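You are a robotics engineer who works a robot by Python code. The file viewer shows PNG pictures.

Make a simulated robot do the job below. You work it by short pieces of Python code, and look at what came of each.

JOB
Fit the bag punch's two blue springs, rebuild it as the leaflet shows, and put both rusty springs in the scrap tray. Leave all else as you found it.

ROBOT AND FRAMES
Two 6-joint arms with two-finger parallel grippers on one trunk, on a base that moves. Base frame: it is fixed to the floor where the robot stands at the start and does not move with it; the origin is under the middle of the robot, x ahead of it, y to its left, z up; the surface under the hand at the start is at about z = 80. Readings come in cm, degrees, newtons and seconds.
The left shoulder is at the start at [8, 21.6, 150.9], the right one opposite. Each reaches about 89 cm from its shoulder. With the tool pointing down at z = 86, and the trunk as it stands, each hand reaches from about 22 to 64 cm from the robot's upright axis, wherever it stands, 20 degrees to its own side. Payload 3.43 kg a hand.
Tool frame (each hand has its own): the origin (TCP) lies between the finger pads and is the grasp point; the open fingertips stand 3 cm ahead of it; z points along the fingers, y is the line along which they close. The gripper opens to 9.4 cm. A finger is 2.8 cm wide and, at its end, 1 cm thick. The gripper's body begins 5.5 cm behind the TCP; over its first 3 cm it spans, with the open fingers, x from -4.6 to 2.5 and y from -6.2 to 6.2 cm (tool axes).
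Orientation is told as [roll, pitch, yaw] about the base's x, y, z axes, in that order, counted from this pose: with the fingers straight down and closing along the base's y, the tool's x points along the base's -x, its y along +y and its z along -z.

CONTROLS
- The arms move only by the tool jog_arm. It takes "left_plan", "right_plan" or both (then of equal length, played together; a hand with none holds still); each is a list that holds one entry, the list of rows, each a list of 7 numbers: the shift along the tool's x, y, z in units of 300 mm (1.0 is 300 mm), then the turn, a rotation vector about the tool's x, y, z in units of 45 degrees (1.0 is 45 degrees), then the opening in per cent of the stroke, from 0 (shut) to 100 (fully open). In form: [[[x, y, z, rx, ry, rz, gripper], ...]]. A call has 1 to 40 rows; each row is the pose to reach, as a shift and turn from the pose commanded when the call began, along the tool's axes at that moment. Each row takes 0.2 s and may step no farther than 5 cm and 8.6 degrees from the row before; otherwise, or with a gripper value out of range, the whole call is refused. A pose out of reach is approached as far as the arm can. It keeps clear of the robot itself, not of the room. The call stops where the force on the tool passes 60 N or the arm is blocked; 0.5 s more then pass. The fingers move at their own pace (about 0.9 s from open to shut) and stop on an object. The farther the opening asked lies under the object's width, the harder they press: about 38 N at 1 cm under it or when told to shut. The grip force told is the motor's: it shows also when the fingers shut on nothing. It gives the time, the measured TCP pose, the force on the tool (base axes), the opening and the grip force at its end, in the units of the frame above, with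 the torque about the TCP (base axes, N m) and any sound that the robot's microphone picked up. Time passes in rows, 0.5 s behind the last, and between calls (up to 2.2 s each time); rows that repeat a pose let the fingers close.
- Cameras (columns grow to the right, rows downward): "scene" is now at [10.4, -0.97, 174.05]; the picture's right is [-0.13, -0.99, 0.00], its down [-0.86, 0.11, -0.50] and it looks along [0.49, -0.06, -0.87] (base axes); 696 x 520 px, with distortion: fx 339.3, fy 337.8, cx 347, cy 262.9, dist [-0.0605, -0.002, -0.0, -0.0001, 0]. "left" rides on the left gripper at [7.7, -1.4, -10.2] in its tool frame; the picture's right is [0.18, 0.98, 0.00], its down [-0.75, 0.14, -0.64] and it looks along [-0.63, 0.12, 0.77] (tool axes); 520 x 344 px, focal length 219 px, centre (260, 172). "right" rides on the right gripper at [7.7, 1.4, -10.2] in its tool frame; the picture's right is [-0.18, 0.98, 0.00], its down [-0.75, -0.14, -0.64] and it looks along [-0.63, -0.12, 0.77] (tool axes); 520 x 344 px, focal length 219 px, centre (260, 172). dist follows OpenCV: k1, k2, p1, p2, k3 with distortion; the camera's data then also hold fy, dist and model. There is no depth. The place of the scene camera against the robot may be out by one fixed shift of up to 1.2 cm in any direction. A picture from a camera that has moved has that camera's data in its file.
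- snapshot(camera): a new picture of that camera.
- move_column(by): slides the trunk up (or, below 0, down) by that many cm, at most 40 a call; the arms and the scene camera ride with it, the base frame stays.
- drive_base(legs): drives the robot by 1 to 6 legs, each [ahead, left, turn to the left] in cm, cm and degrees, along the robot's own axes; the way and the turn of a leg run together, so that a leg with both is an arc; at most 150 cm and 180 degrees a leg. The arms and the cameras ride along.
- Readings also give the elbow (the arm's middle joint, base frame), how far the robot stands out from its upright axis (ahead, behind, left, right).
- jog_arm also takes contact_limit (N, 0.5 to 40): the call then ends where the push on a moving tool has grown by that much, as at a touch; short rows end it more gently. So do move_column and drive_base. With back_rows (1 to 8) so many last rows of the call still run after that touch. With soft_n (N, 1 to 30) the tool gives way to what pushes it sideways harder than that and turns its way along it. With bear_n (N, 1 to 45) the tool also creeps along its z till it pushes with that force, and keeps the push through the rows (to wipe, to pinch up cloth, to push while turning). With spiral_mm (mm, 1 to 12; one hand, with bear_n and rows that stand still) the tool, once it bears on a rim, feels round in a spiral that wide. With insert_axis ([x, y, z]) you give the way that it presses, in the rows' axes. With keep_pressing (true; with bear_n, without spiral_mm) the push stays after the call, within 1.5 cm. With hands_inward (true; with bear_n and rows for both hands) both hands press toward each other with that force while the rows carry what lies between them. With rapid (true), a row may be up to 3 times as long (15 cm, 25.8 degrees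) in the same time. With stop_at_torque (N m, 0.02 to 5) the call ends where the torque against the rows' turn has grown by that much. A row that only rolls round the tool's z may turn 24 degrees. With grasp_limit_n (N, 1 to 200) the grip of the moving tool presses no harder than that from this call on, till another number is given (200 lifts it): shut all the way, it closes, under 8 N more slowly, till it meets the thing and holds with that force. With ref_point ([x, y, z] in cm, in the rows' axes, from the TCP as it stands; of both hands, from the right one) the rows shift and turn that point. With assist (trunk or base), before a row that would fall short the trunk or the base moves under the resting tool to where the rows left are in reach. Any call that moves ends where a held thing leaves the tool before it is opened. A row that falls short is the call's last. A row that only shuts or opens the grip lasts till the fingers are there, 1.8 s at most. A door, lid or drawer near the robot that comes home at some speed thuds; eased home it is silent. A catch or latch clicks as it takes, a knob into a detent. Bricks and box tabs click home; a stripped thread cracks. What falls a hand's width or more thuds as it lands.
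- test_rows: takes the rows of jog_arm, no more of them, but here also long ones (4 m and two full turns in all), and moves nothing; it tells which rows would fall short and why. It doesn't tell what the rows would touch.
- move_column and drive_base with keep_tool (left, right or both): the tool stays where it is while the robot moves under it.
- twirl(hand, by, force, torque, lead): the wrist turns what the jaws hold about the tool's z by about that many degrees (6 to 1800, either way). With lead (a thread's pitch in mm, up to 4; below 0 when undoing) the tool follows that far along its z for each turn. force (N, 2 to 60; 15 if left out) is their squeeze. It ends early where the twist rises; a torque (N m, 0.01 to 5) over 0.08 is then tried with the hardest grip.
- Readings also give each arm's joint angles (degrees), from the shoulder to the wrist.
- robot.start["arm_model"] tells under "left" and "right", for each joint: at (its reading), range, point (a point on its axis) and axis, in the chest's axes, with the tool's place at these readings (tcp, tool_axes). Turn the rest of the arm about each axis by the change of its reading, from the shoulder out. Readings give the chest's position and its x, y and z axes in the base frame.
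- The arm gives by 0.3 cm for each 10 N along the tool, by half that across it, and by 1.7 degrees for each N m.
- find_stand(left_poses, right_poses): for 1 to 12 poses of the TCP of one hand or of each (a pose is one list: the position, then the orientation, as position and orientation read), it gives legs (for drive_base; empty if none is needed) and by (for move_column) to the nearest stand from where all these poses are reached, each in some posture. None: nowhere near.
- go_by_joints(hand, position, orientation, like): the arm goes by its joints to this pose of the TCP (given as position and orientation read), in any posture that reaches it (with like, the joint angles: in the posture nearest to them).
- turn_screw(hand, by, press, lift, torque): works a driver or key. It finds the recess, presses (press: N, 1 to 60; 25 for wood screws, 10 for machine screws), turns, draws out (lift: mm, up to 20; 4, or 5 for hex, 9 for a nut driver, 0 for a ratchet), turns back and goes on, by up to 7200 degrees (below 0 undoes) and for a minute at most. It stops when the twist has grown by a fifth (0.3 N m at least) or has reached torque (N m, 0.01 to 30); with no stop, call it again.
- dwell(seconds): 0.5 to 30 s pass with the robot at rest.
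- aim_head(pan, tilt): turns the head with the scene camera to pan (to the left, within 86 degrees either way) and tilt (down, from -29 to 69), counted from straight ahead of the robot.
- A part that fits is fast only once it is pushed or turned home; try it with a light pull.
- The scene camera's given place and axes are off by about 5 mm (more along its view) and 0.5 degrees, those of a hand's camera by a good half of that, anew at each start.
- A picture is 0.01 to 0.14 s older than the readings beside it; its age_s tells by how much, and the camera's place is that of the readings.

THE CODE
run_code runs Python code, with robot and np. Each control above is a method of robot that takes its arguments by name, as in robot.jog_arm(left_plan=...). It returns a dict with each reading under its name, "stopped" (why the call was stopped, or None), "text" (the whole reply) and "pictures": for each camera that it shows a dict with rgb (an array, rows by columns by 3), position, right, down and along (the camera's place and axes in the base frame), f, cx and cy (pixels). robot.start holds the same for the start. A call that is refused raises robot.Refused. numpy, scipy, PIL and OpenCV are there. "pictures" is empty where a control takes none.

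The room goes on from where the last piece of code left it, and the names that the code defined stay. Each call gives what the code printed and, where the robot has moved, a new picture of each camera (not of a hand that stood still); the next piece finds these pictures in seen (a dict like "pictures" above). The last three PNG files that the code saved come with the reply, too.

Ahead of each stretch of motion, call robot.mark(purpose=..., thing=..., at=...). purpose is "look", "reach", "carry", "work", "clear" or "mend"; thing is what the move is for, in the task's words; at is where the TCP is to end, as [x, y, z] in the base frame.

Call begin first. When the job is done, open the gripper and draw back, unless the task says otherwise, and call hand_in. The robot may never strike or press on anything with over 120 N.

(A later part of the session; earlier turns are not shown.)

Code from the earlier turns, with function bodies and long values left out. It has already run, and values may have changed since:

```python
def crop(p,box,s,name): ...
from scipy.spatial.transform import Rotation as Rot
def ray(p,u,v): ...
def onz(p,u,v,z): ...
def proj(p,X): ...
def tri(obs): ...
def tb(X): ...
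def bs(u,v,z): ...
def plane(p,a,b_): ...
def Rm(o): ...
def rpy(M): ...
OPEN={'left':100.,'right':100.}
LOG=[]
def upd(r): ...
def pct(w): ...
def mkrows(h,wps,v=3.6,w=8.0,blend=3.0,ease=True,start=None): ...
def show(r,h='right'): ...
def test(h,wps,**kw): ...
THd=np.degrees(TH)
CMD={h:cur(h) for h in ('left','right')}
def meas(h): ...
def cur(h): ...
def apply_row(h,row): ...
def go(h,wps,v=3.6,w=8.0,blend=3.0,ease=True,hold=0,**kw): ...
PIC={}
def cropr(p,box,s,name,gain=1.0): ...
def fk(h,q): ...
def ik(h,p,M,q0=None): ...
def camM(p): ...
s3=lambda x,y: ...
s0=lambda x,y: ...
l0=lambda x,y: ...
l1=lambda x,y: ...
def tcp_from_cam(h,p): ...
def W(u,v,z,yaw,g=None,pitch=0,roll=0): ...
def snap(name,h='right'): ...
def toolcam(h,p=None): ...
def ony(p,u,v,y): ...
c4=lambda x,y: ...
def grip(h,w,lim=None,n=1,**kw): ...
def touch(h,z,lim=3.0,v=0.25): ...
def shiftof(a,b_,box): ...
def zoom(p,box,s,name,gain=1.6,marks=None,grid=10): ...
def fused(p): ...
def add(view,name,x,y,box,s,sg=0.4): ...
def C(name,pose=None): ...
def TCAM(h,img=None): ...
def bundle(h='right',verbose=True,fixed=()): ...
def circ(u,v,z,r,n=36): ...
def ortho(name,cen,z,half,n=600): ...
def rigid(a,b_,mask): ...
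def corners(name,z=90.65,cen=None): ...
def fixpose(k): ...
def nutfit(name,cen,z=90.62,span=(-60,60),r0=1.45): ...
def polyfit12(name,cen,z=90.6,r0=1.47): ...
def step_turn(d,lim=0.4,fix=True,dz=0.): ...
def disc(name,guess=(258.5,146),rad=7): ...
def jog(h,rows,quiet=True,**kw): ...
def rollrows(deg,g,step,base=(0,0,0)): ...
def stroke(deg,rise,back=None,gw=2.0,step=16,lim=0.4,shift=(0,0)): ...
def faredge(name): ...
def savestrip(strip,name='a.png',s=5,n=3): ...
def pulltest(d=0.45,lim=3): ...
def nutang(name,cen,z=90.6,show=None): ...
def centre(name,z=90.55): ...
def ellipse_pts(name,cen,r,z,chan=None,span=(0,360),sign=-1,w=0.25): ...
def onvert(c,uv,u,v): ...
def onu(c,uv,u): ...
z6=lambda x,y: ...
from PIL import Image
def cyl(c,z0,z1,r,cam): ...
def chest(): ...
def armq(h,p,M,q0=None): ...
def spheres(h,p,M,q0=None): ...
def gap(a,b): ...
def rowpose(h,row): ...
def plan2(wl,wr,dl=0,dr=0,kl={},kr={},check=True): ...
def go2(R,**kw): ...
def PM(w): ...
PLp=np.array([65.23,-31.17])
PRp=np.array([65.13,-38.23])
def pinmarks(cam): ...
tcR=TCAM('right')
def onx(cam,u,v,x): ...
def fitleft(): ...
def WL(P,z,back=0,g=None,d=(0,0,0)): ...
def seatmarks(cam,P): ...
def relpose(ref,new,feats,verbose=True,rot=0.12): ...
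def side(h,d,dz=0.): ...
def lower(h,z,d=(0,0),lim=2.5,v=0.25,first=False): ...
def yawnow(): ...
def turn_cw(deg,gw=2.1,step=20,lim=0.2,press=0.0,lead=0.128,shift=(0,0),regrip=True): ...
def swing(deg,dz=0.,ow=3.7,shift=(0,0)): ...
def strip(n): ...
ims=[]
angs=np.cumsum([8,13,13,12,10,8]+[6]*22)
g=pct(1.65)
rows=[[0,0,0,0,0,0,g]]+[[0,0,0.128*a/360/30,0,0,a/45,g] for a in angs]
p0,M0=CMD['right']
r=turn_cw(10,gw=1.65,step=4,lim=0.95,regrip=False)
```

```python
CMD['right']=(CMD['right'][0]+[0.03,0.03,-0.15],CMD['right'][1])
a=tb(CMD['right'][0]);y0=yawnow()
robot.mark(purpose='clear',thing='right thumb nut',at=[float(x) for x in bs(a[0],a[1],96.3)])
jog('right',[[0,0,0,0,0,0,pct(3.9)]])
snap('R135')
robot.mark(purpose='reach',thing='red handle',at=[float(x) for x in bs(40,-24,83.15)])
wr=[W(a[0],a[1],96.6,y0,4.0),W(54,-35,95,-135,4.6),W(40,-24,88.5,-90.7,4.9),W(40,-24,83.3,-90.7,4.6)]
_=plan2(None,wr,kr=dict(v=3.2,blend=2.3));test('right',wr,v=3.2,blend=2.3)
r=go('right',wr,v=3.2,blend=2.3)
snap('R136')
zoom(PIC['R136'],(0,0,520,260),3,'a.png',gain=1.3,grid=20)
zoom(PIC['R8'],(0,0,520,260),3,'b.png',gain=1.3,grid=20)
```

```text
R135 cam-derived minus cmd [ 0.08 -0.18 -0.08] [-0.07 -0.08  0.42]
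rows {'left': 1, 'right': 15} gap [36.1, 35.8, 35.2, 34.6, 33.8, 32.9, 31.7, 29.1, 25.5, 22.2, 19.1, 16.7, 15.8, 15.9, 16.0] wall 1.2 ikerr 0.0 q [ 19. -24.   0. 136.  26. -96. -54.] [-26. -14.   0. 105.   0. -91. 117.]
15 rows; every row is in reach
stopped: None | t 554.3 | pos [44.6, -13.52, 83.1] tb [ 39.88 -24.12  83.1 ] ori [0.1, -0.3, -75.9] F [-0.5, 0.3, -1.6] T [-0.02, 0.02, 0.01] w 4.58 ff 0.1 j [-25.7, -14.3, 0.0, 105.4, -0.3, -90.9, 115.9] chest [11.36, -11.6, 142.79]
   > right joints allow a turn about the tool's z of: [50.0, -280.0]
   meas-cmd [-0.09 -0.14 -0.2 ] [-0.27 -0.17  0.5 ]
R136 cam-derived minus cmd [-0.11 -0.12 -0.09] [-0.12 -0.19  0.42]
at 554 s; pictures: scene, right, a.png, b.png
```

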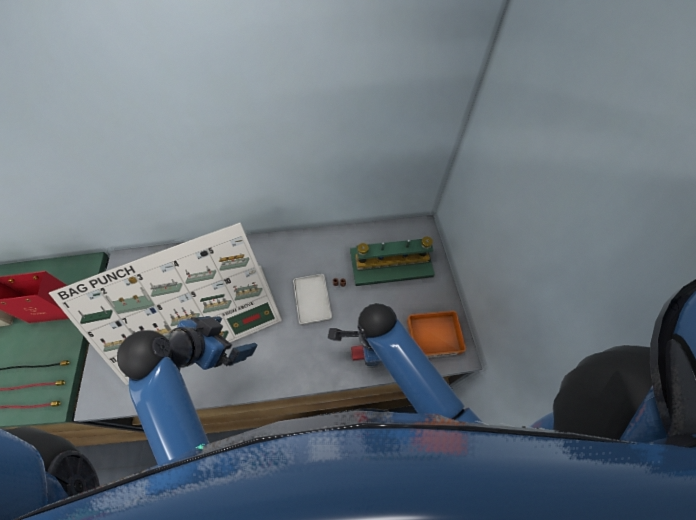

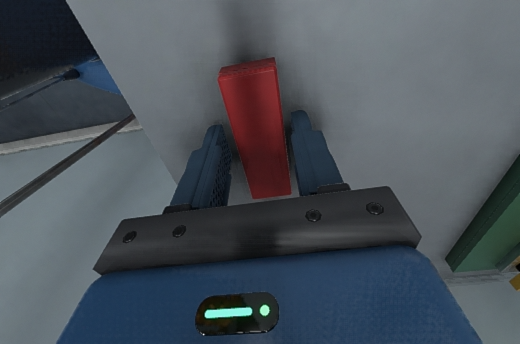

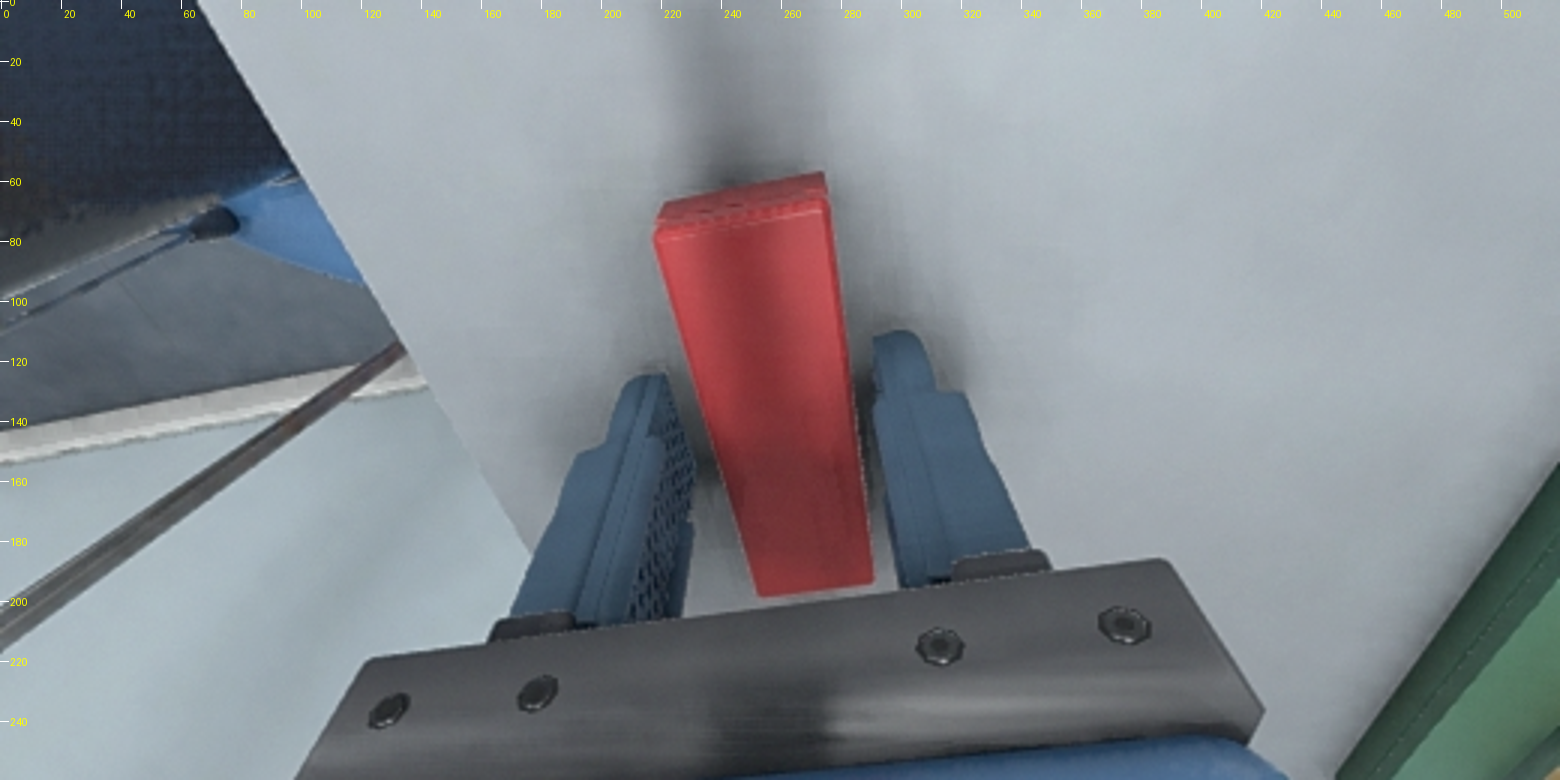

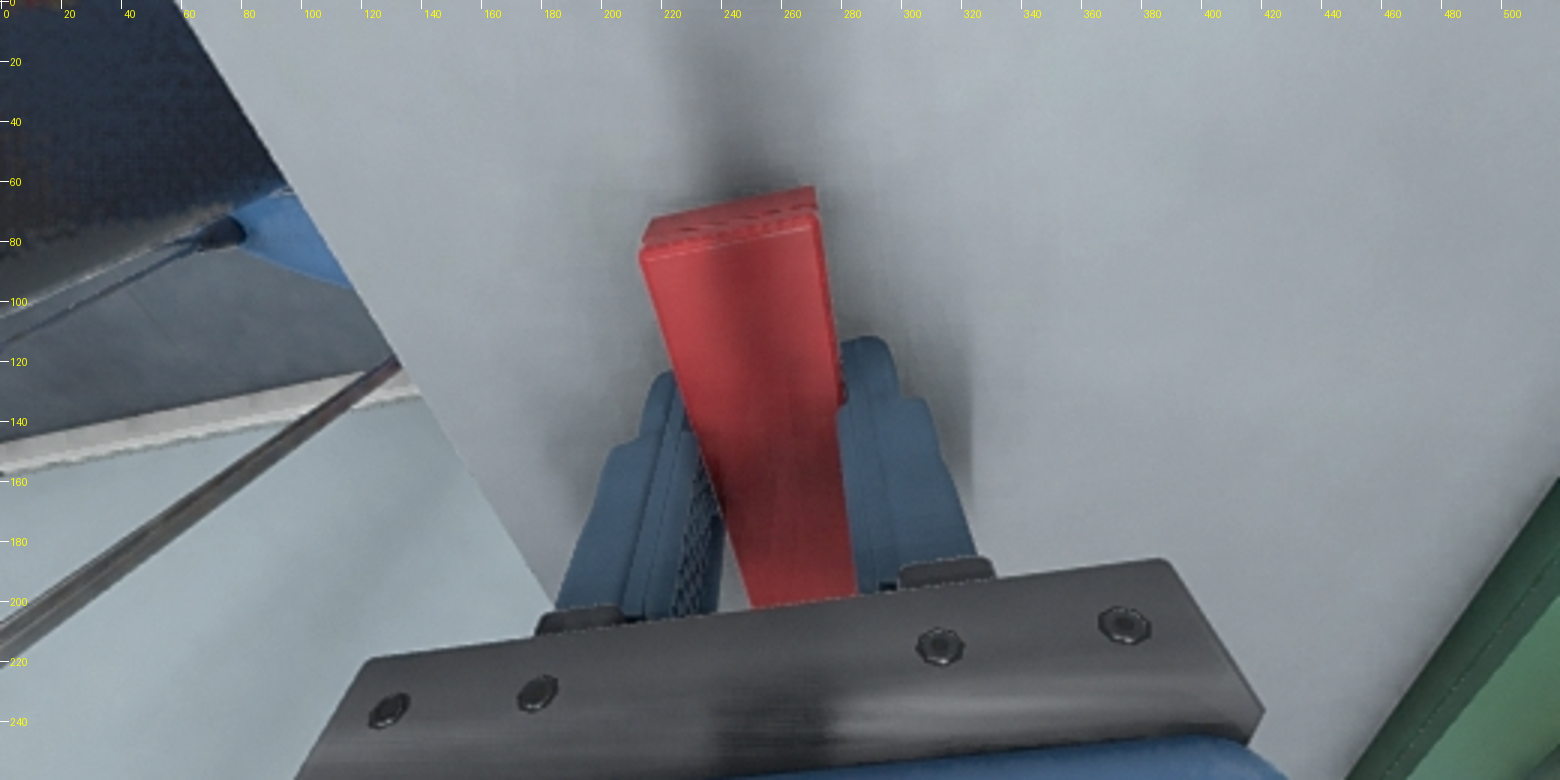

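```python
F8=[(133,121,79.9,6),(96,62,79.9,6),(160,166,79.9,7),(490,202,79.9,9),(455,253,79.9,8),(449,268,79.9,8),(500,268,81.5,9)]
d=relpose('R8','R136',F8[2:]+[(78,33,79.9,8)])
zoom(PIC['R136'],(205,45,300,100),14,'a.png',gain=1.5,grid=5)
zoom(PIC['R6'],(205,45,300,100),14,'b.png',gain=1.5,grid=5)
zoom(PIC['R136'],(235,175,300,210),14,'c.png',gain=1.5,grid=5)
```

```text
R136 - R8 shift uvz [-0.04  0.1   0.43] rot [-0.13  0.07 -0.03] | cmd diff [-0.    0.    0.21] | ncc [0.98, 1.0, 1.0, 1.0, 0.99, 1.0] res [[1.3, 0.4], [-2.5, 1.1], [-2.0, 2.3], [0.3, -0.5], [0.5, -0.5], [-0.1, -0.4]]
at 554 s; pictures: a.png, b.png, c.png
```

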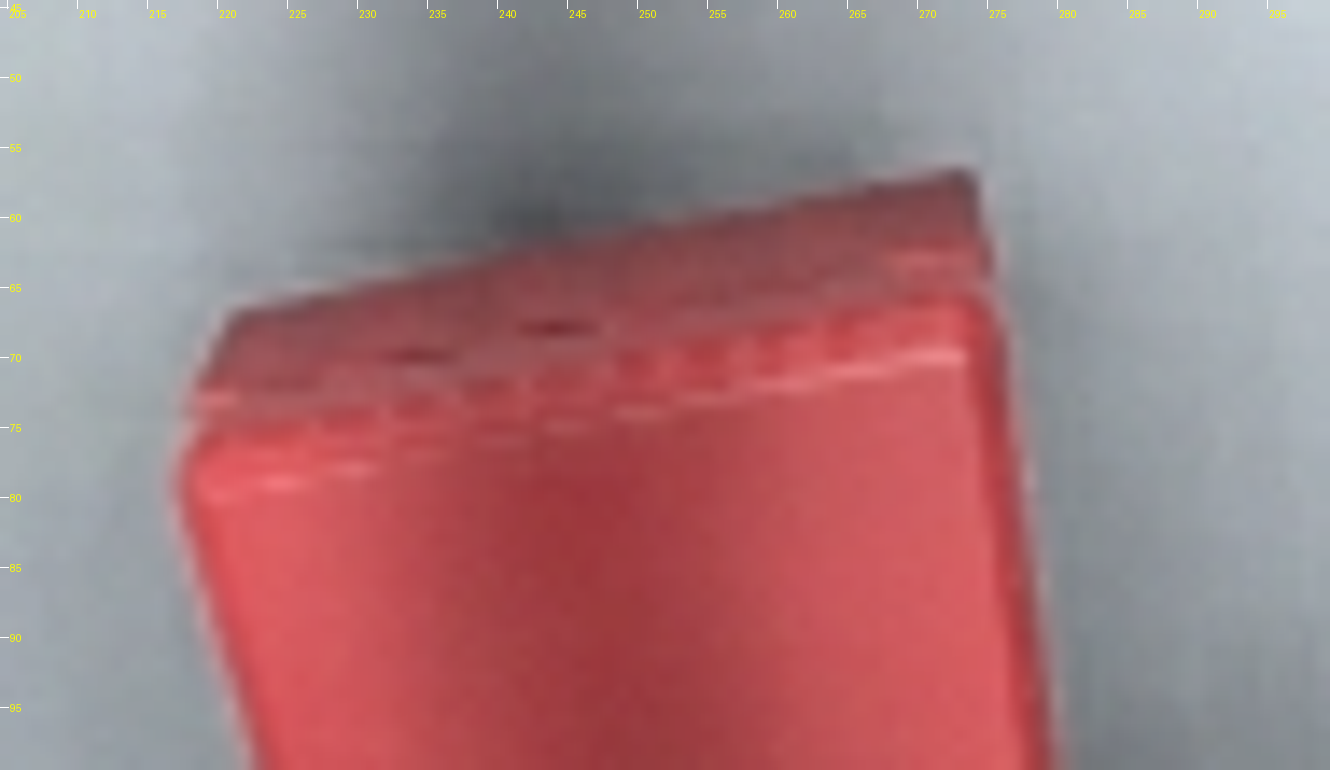

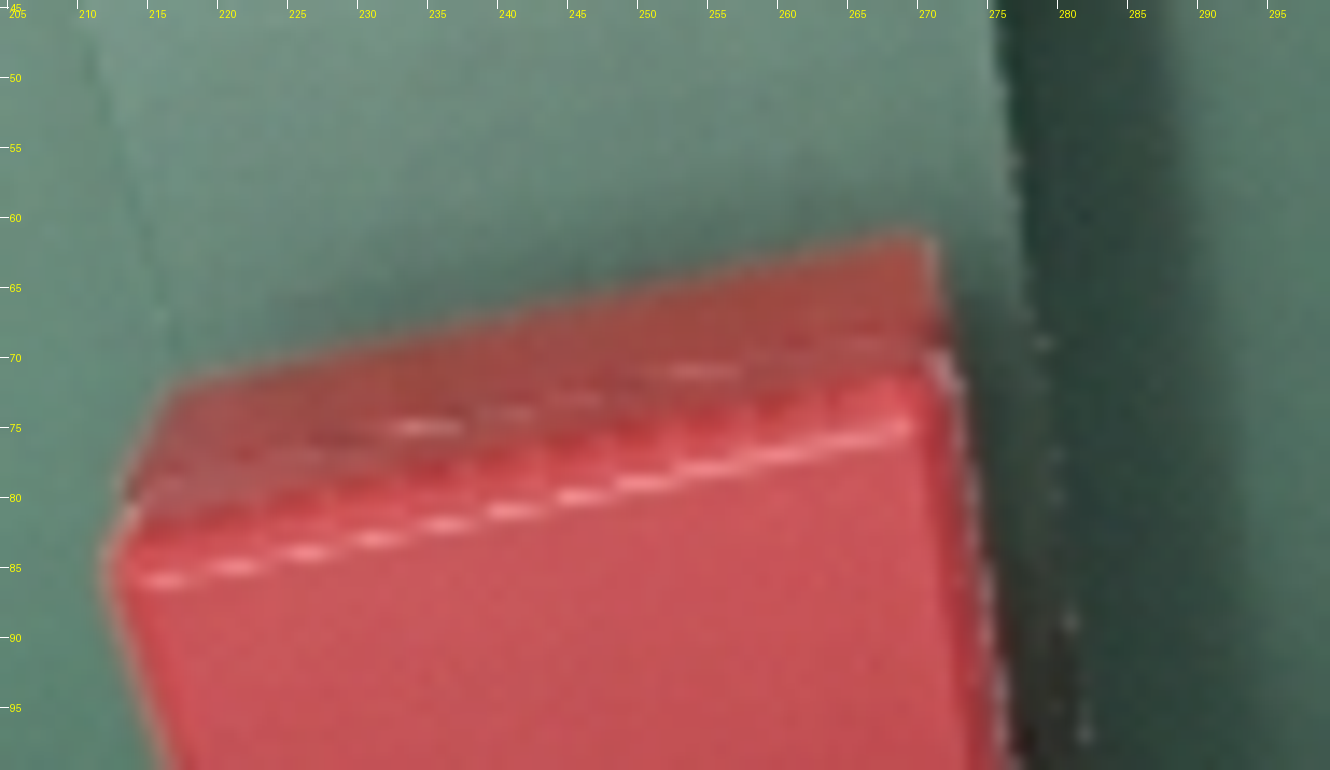

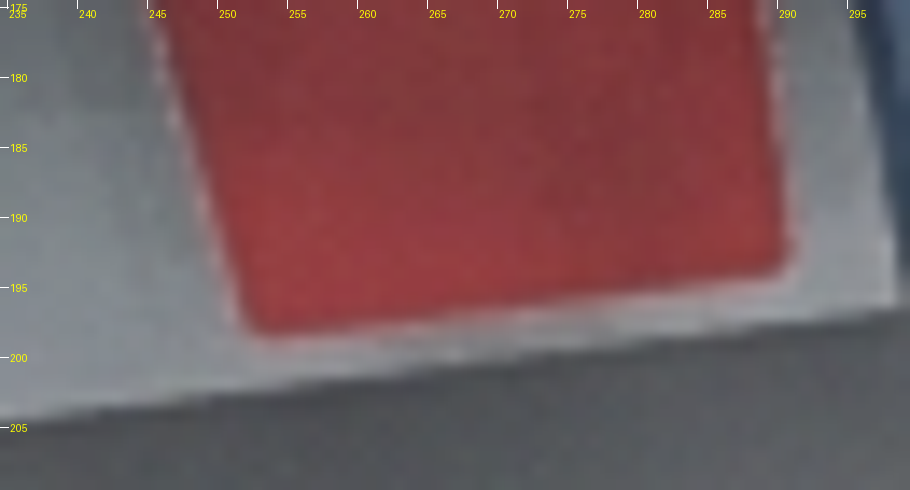

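```python
zb=3.3
b136=[onz(tcR,220.8,66.7,zb),onz(tcR,273.8,56.4,zb)];print('bottom now',b136)
for zt in(1.0,1.2,1.4,1.6):
    print(zt,'top inner',onz(tcR,219,79.8,zt),onz(tcR,273.6,69.6,zt),'far',onz(tcR,251.8,198.7,zt+.05),onz(tcR,291,194,zt+.05))
for z6 in(2.6,2.7,2.8,2.9,3.0,3.1,3.2):
    a,b=onz(tcR,216.7,72.2,z6),onz(tcR,271.1,60.9,z6);print(z6,a,b,round(b[1]-a[1],3),onz(tcR,214.3,86.3,z6-1.9),onz(tcR,269.7,74.8,z6-1.9))
t,M=fused(PIC['R6']);print('pin mid in R6 tool',M.T@(bs(*(PLp+PRp)/2,91.85)-t))
```

```text
bottom now [array([ 4.75, -1.31,  3.3 ]), array([4.71, 1.79, 3.3 ])]
1.0 top inner [ 4.69 -1.1   1.  ] [4.65 1.66 1.  ] far [-4.15 -1.34  1.05] [-4.2   1.64  1.05]
1.2 top inner [ 4.64 -1.14  1.2 ] [4.6  1.66 1.2 ] far [-4.36 -1.39  1.25] [-4.41  1.64  1.25]
1.4 top inner [ 4.58 -1.19  1.4 ] [4.54 1.66 1.4 ] far [-4.57 -1.44  1.45] [-4.62  1.64  1.45]
1.6 top inner [ 4.53 -1.24  1.6 ] [4.49 1.66 1.6 ] far [-4.78 -1.49  1.65] [-4.83  1.64  1.65]
2.6 [ 4.67 -1.48  2.6 ] [4.67 1.6  2.6 ] 3.076 [ 4.52 -1.35  0.7 ] [4.54 1.44 0.7 ]
2.7 [ 4.65 -1.5   2.7 ] [4.65 1.6  2.7 ] 3.099 [ 4.49 -1.38  0.8 ] [4.51 1.44 0.8 ]
2.8 [ 4.62 -1.52  2.8 ] [4.62 1.6  2.8 ] 3.123 [ 4.46 -1.4   0.9 ] [4.48 1.44 0.9 ]
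2.9 [ 4.6  -1.55  2.9 ] [4.6 1.6 2.9] 3.147 [ 4.43 -1.43  1.  ] [4.45 1.43 1.  ]
3.0 [ 4.58 -1.57  3.  ] [4.58 1.6  3.  ] 3.171 [ 4.4  -1.46  1.1 ] [4.42 1.43 1.1 ]
3.1 [ 4.55 -1.59  3.1 ] [4.55 1.6  3.1 ] 3.195 [ 4.37 -1.48  1.2 ] [4.39 1.43 1.2 ]
3.2 [ 4.53 -1.62  3.2 ] [4.53 1.6  3.2 ] 3.218 [ 4.34 -1.51  1.3 ] [4.36 1.43 1.3 ]
pin mid in R6 tool [-0.1  -0.01  1.95]
at 554 s; pictures: none, as the robot has not moved
```

```python
p,M=CMD['right'];Mm=Rot.from_matrix([meas('right')[1],tcp_from_cam('right',PIC['R136'])[1]]).mean().as_matrix()
CMD['right']=(p+[-0.05,-0.12,-0.08],Mm);p,M=CMD['right']
rv=Rot.from_matrix(M.T@Rm([0,0,THd-90.7])).as_rotvec(degrees=True)/45
row=[0.08/30,0.19/30,0.07/30,*rv]
r=jog('right',[row+[pct(4.2)],row+[pct(2.4)]],quiet=False);snap('R137')
assert 3.0<r['right_grip_width']<3.3
a=tb(CMD['right'][0])
robot.mark(purpose='carry',thing='red handle, onto the punch tops',at=[float(x) for x in bs(65.2,-34.6,94.3)])
r=go('right',[W(a[0],a[1],89,-90.7),W(57,-31.5,97.6,-90.7),W(65.22,-34.6,97.8,-90.7),W(65.22,-34.6,95.6,-90.7)],v=3.2,blend=3)
snap('R138')
F6=[(113,125,79.9,9),(23,148,82.4,9),(104,138,82.4,8),(90,214,82.4,9),(155,208,82.4,8),(389,179,79.9,10),(226,8,90.5,7)]
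d=relpose('R6','R138',F6);d=relpose('R6','R7',F6)
zoom(PIC['R138'],(205,45,300,100),14,'a.png',gain=1.5,grid=5)
zoom(PIC['R138'],(170,0,340,210),5,'b.png',gain=1.4,grid=10)
```

```text
stopped: None | t 555.5 | pos [44.62, -13.53, 83.32] tb [ 39.9  -24.13  83.32] ori [-0.2, 0.4, -76.3] F [-0.6, 0.4, 1.0] T [-0.01, 0.0, 0.04] w 3.13 ff 23.1 j [-25.1, -14.0, 0.0, 105.0, 0.3, -91.0, 115.8] chest [11.34, -11.6, 142.79]
   > right joints allow a turn about the tool's z of: [50.0, -280.0]
R137 cam-derived minus cmd [-0.11  0.03  0.08] [ 0.32  0.24 -0.02]
stopped: None | t 558.5 | pos [71.62, -17.62, 95.59] tb [ 65.05 -34.76  95.59] ori [-0.2, 0.4, -76.3] F [-0.5, 1.2, -0.4] T [0.02, 0.02, -0.01] w 3.13 ff 22.7 j [-0.7, 23.2, 0.0, 82.5, 0.3, -105.8, 91.5] chest [11.34, -11.6, 142.79]
   > right joints allow a turn about the tool's z of: [80.0, -260.0]
   meas-cmd [-0.13 -0.2  -0.01] [0.34 0.29 0.1 ]
R138 cam-derived minus cmd [-0.13 -0.26 -0.06] [ 0.27  0.32 -0.02]
R138 - R6 shift uvz [-0.02 -0.21  1.85] rot [0.3  0.25 0.07] | cmd diff [0.04 0.   1.8 ] | ncc [0.99, 0.99, 0.98, 0.99, 0.5, 0.5, 0.94] res [[0.2, -0.0], [0.1, -0.0], [-0.3, 0.0], [-0.1, 0.0], [-0.2, -0.2], [-0.3, 0.3], [0.0, -0.0]]
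R7 - R6 shift uvz [0.08 0.02 3.25] rot [ 0.04  0.01 -0.04] | cmd diff [0.  0.  3.2] | ncc [0.99, 0.98, 0.96, 0.96, 0.47, 0.52, 0.99] res [[0.6, -0.0], [0.0, 0.2], [-0.1, 0.2], [-0.4, -0.7], [-0.2, -0.2], [-0.2, 0.3], [0.0, -0.1]]
at 559 s; pictures: scene, right, a.png, b.png
```

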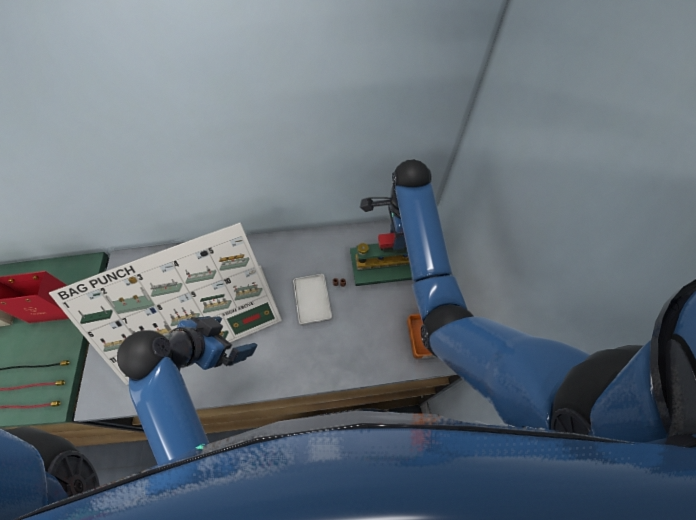

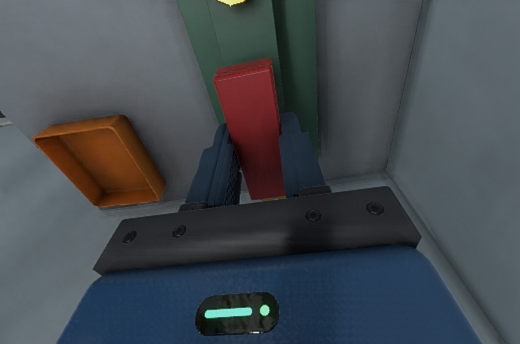

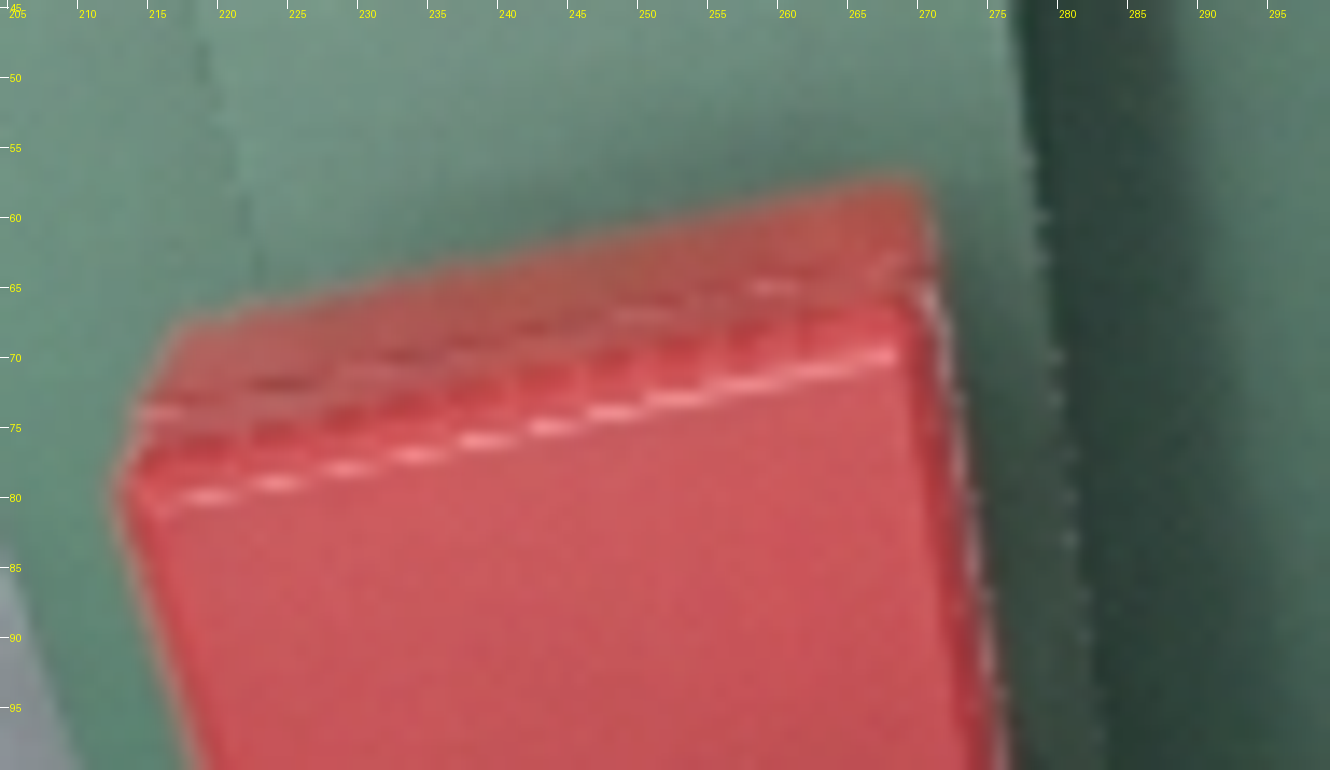

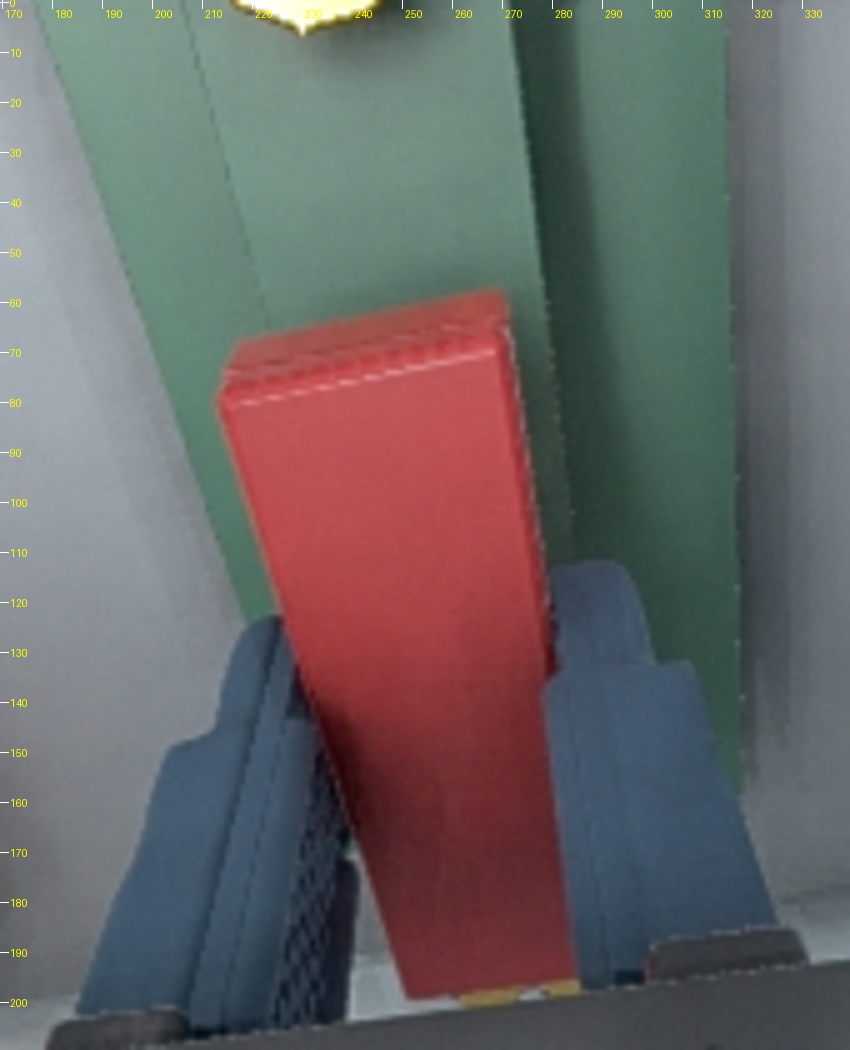

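```python
for z in(3.0,3.1,3.2,3.3):
    a,b=onz(tcR,217.3,67.5,z),onz(tcR,270.4,57.0,z);c,e=onz(tcR,215.3,80.8,z-1.9),onz(tcR,268.8,69.7,z-1.9)
    print(z,a,b,round(b[1]-a[1],3),c,e,round(e[1]-c[1],3),'far',onz(tcR,251,199.4,z-1.85))
t,M=PIC['R138']['rel'];print('pin mid in tool',M.T@(bs(*(PLp+PRp)/2,91.85)-t))
```

```text
3.0 [ 4.81 -1.46  3.  ] [4.78 1.59 3.  ] 3.051 [ 4.65 -1.32  1.1 ] [4.66 1.43 1.1 ] 2.745 far [-4.32 -1.44  1.15]
3.1 [ 4.79 -1.48  3.1 ] [4.76 1.59 3.1 ] 3.074 [ 4.62 -1.34  1.2 ] [4.64 1.43 1.2 ] 2.769 far [-4.43 -1.47  1.25]
3.2 [ 4.77 -1.5   3.2 ] [4.73 1.59 3.2 ] 3.097 [ 4.6  -1.37  1.3 ] [4.61 1.42 1.3 ] 2.793 far [-4.53 -1.49  1.35]
3.3 [ 4.75 -1.53  3.3 ] [4.71 1.59 3.3 ] 3.12 [ 4.57 -1.39  1.4 ] [4.58 1.42 1.4 ] 2.817 far [-4.64 -1.52  1.45]
pin mid in tool [0.09 0.03 3.8 ]
at 559 s; pictures: none, as the robot has not moved
```

```python
robot.mark(purpose='work',thing='red handle, press it home on the punches',at=[float(x) for x in bs(65.2,-34.6,94.3)])
OPEN['right']=pct(2.1)
r=lower('right',93.3,(0.03,0.08),lim=22,v=0.22,first=True)
snap('R139');d=relpose('R6','R139',F6)
zoom(PIC['R139'],(205,45,300,100),14,'a.png',gain=1.5,grid=5)
print([l for l in r['text'].split('\n') if not l.startswith(('time_s','left_','right_','trunk','robot x','stands','chest','head'))])
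```

```text
stopped: None | t 561.1 tb [ 65.19 -34.68  94.27] F [0.1, -1.6, 19.4] T [0.02, 0.02, 0.03] w 3.13 cmd [ 65.25 -34.52  93.3 ] []
R139 cam-derived minus cmd [ 0.05 -0.01  0.92] [ 0.51 -0.25  0.  ]
R139 - R6 shift uvz [ 0.08 -0.07  0.3 ] rot [0.42 0.09 0.05] | cmd diff [ 0.07  0.08 -0.5 ] | ncc [0.99, 1.0, 0.98, 1.0, 0.92, 0.93, 0.95] res [[0.3, 0.2], [-0.0, 0.0], [-0.2, 0.2], [0.0, 0.0], [-0.5, -1.0], [-0.0, -0.1], [0.1, -0.0]]
["right joints allow a turn about the tool's z of: [80.0, -260.0]"]
at 561 s; pictures: scene, right, a.png
```

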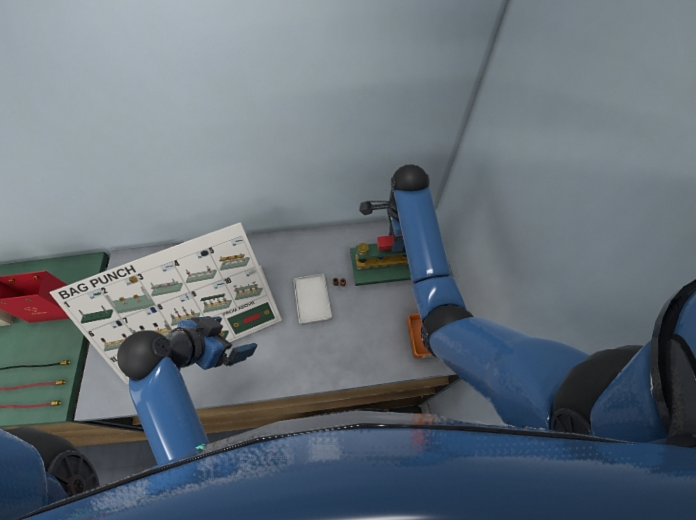

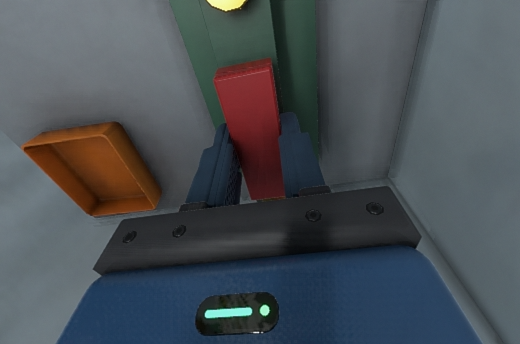

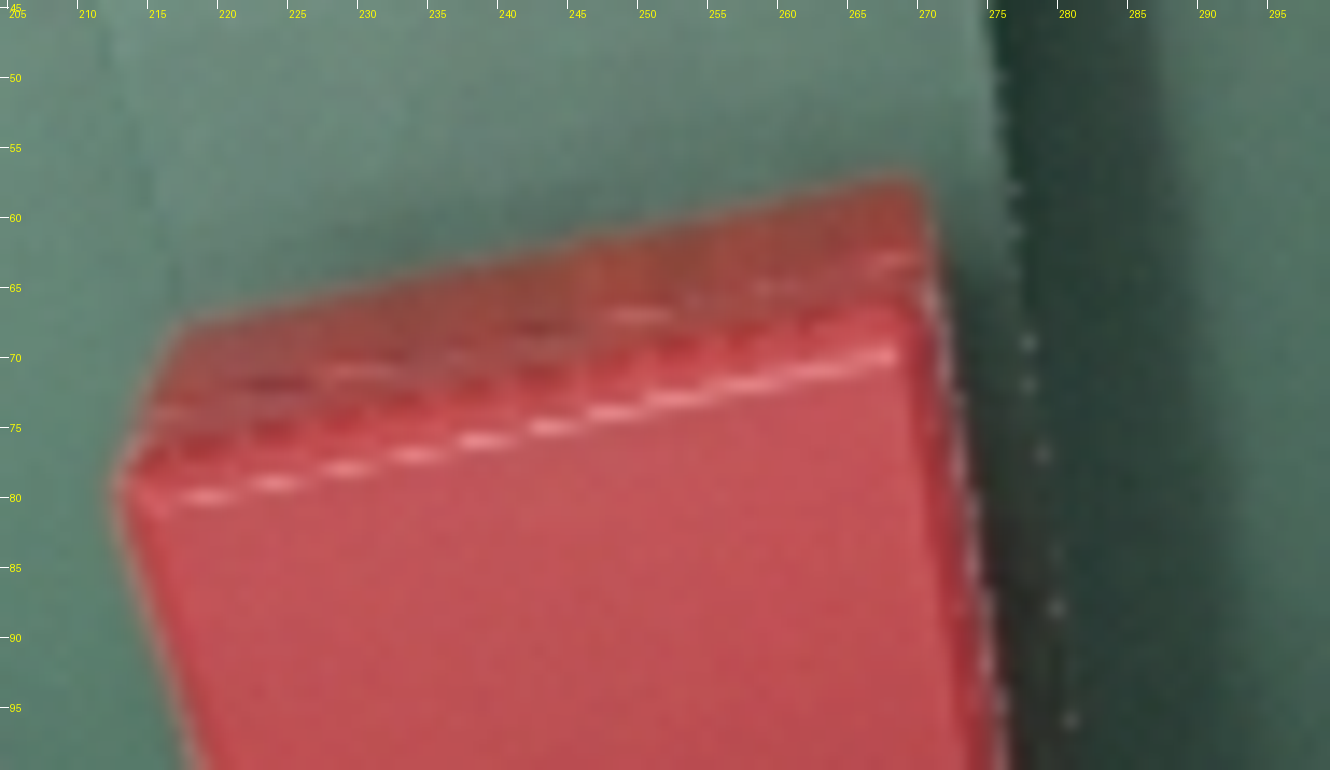

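```python
g=OPEN['right']
r=jog('right',[[0,0,-0.5/30,0,0,0,g],[0,0,-0.92/30,0,0,0,g]],quiet=False)
snap('R140');d=relpose('R6','R140',F6)
r=pulltest(0.6,3)
print(r['text'].split('\n')[0][:200])
snap('R141');d=relpose('R140','R141',[(115,125,79.9,9),(25,147,82.4,9),(105,138,82.4,8),(91,213,82.4,9),(156,207,82.4,8),(389,177,79.9,10),(227,7,90.5,7)])
```

```text
stopped: None | t 561.8 | pos [71.72, -17.53, 94.28] tb [ 65.17 -34.7   94.28] ori [-0.1, 0.3, -76.4] F [-0.4, -0.1, 0.7] T [0.04, -0.02, 0.01] w 3.13 ff 37.6 j [-0.9, 23.0, 0.0, 80.6, 0.4, -103.7, 91.6] chest [11.21, -11.55, 142.81]
   > right joints allow a turn about the tool's z of: [80.0, -260.0]
R140 cam-derived minus cmd [ 0.   -0.13  0.02] [ 0.35  0.2  -0.12]
R140 - R6 shift uvz [ 0.06 -0.08  0.33] rot [0.37 0.45 0.08] | cmd diff [0.07 0.08 0.42] | ncc [1.0, 1.0, 0.99, 0.99, 0.92, 0.96, 0.96] res [[0.2, 0.3], [0.1, 0.0], [-0.3, 0.3], [-0.1, 0.0], [-1.3, -1.7], [0.0, -0.2], [0.1, -0.0]]
pull: FREE 94.83 [1.4, -0.6, -1.0] None
time_s: 562.9
R141 cam-derived minus cmd [ 0.02 -0.22 -0.02] [ 0.27  0.17 -0.06]
R141 - R140 shift uvz [-0.03 -0.    0.3 ] rot [0.08 0.41 0.08] | cmd diff [0.  0.  0.6] | ncc [0.99, 0.99, 0.98, 0.99, 0.93, 0.9, 0.99] res [[-0.1, 0.3], [0.1, -0.0], [0.2, 0.5], [-0.3, 0.0], [-1.3, -1.7], [0.1, -0.8], [0.1, 0.0]]
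at 563 s; pictures: scene, right
```

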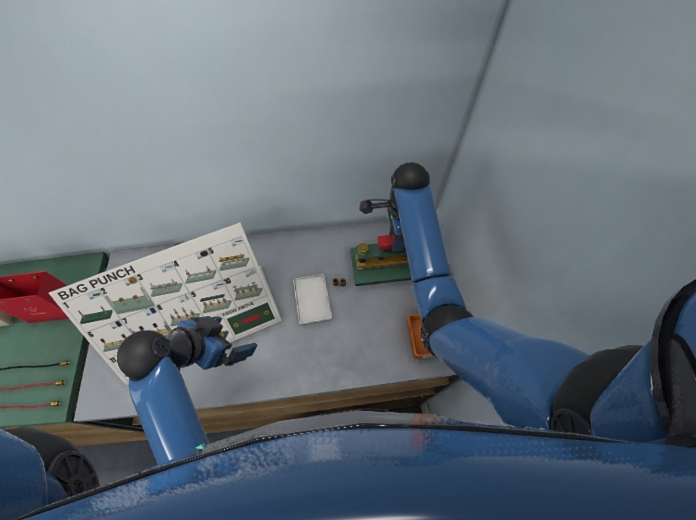

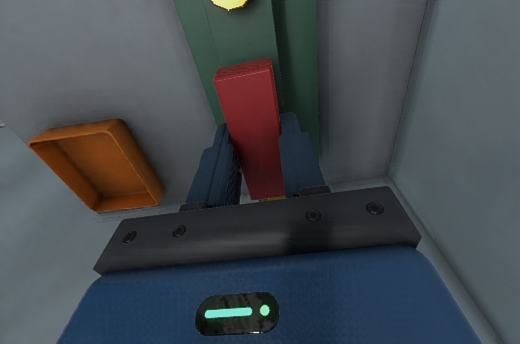

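```python
for r in LOG:
    if 'right_torque' in r and r['time_s']<32:
        ex=[l[:140] for l in r['text'].split('\n') if not l.startswith(('time_s','left_','right_','trunk','robot x','stands','chest','head','left joints','right joints'))]
        print(r['time_s'],tb(r['right_position']),'F',r['right_ft_force'],'w',r['right_grip_width'],'ff',r['right_finger_force'],ex)
for n in('L1','L2','L3'):
    print(n,PIC[n]['rgb'].shape)
Image.fromarray(np.rot90(PIC['L3']['rgb'],2)).resize((1560,1032),Image.LANCZOS).save('a.png')
Image.fromarray(np.rot90(PIC['L2']['rgb'],2)).resize((1560,1032),Image.LANCZOS).save('b.png')
Image.fromarray(np.rot90(PIC['L1']['rgb'],2)).resize((1560,1032),Image.LANCZOS).save('c.png')
```

```text
2.0 [ 32.47 -32.62 103.14] F [-0.6, -0.7, 0.1] w 9.42 ff 0.0 []
8.4 [ 65.63 -34.09  98.38] F [-0.5, 0.1, 0.1] w 6.0 ff 0.1 []
10.1 [ 65.28 -34.61  93.76] F [-0.5, -0.3, -0.1] w 4.79 ff 0.0 []
11.5 [ 65.23 -34.6   93.79] F [0.3, 0.7, 1.8] w 3.16 ff 18.2 []
13.8 [ 65.32 -34.61  96.91] F [-0.4, -0.2, 0.0] w 3.16 ff 17.9 []
16.3 [ 40.09 -23.92  84.38] F [-0.1, -0.2, -0.2] w 3.16 ff 18.3 []
18.3 [ 39.9  -23.93  83.11] F [0.2, -0.2, 1.3] w 3.16 ff 18.2 ["stopped in row 8 (right hand): the force on the tool changed by as much as was asked; the commanded pose now lies on the row's line, as far "]
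19.3 [ 40.12 -24.09  83.07] F [0.9, -0.2, 2.0] w 4.34 ff 0.0 []
22.8 [ 65.4  -25.89  96.2 ] F [-0.6, 0.8, -0.9] w 5.43 ff 0.0 []
24.0 [ 65.45 -26.09  92.46] F [0.5, -0.6, -0.9] w 3.96 ff 0.1 []
L1 (344, 520, 3)
L2 (344, 520, 3)
L3 (344, 520, 3)
at 563 s; pictures: a.png, b.png, c.png
```

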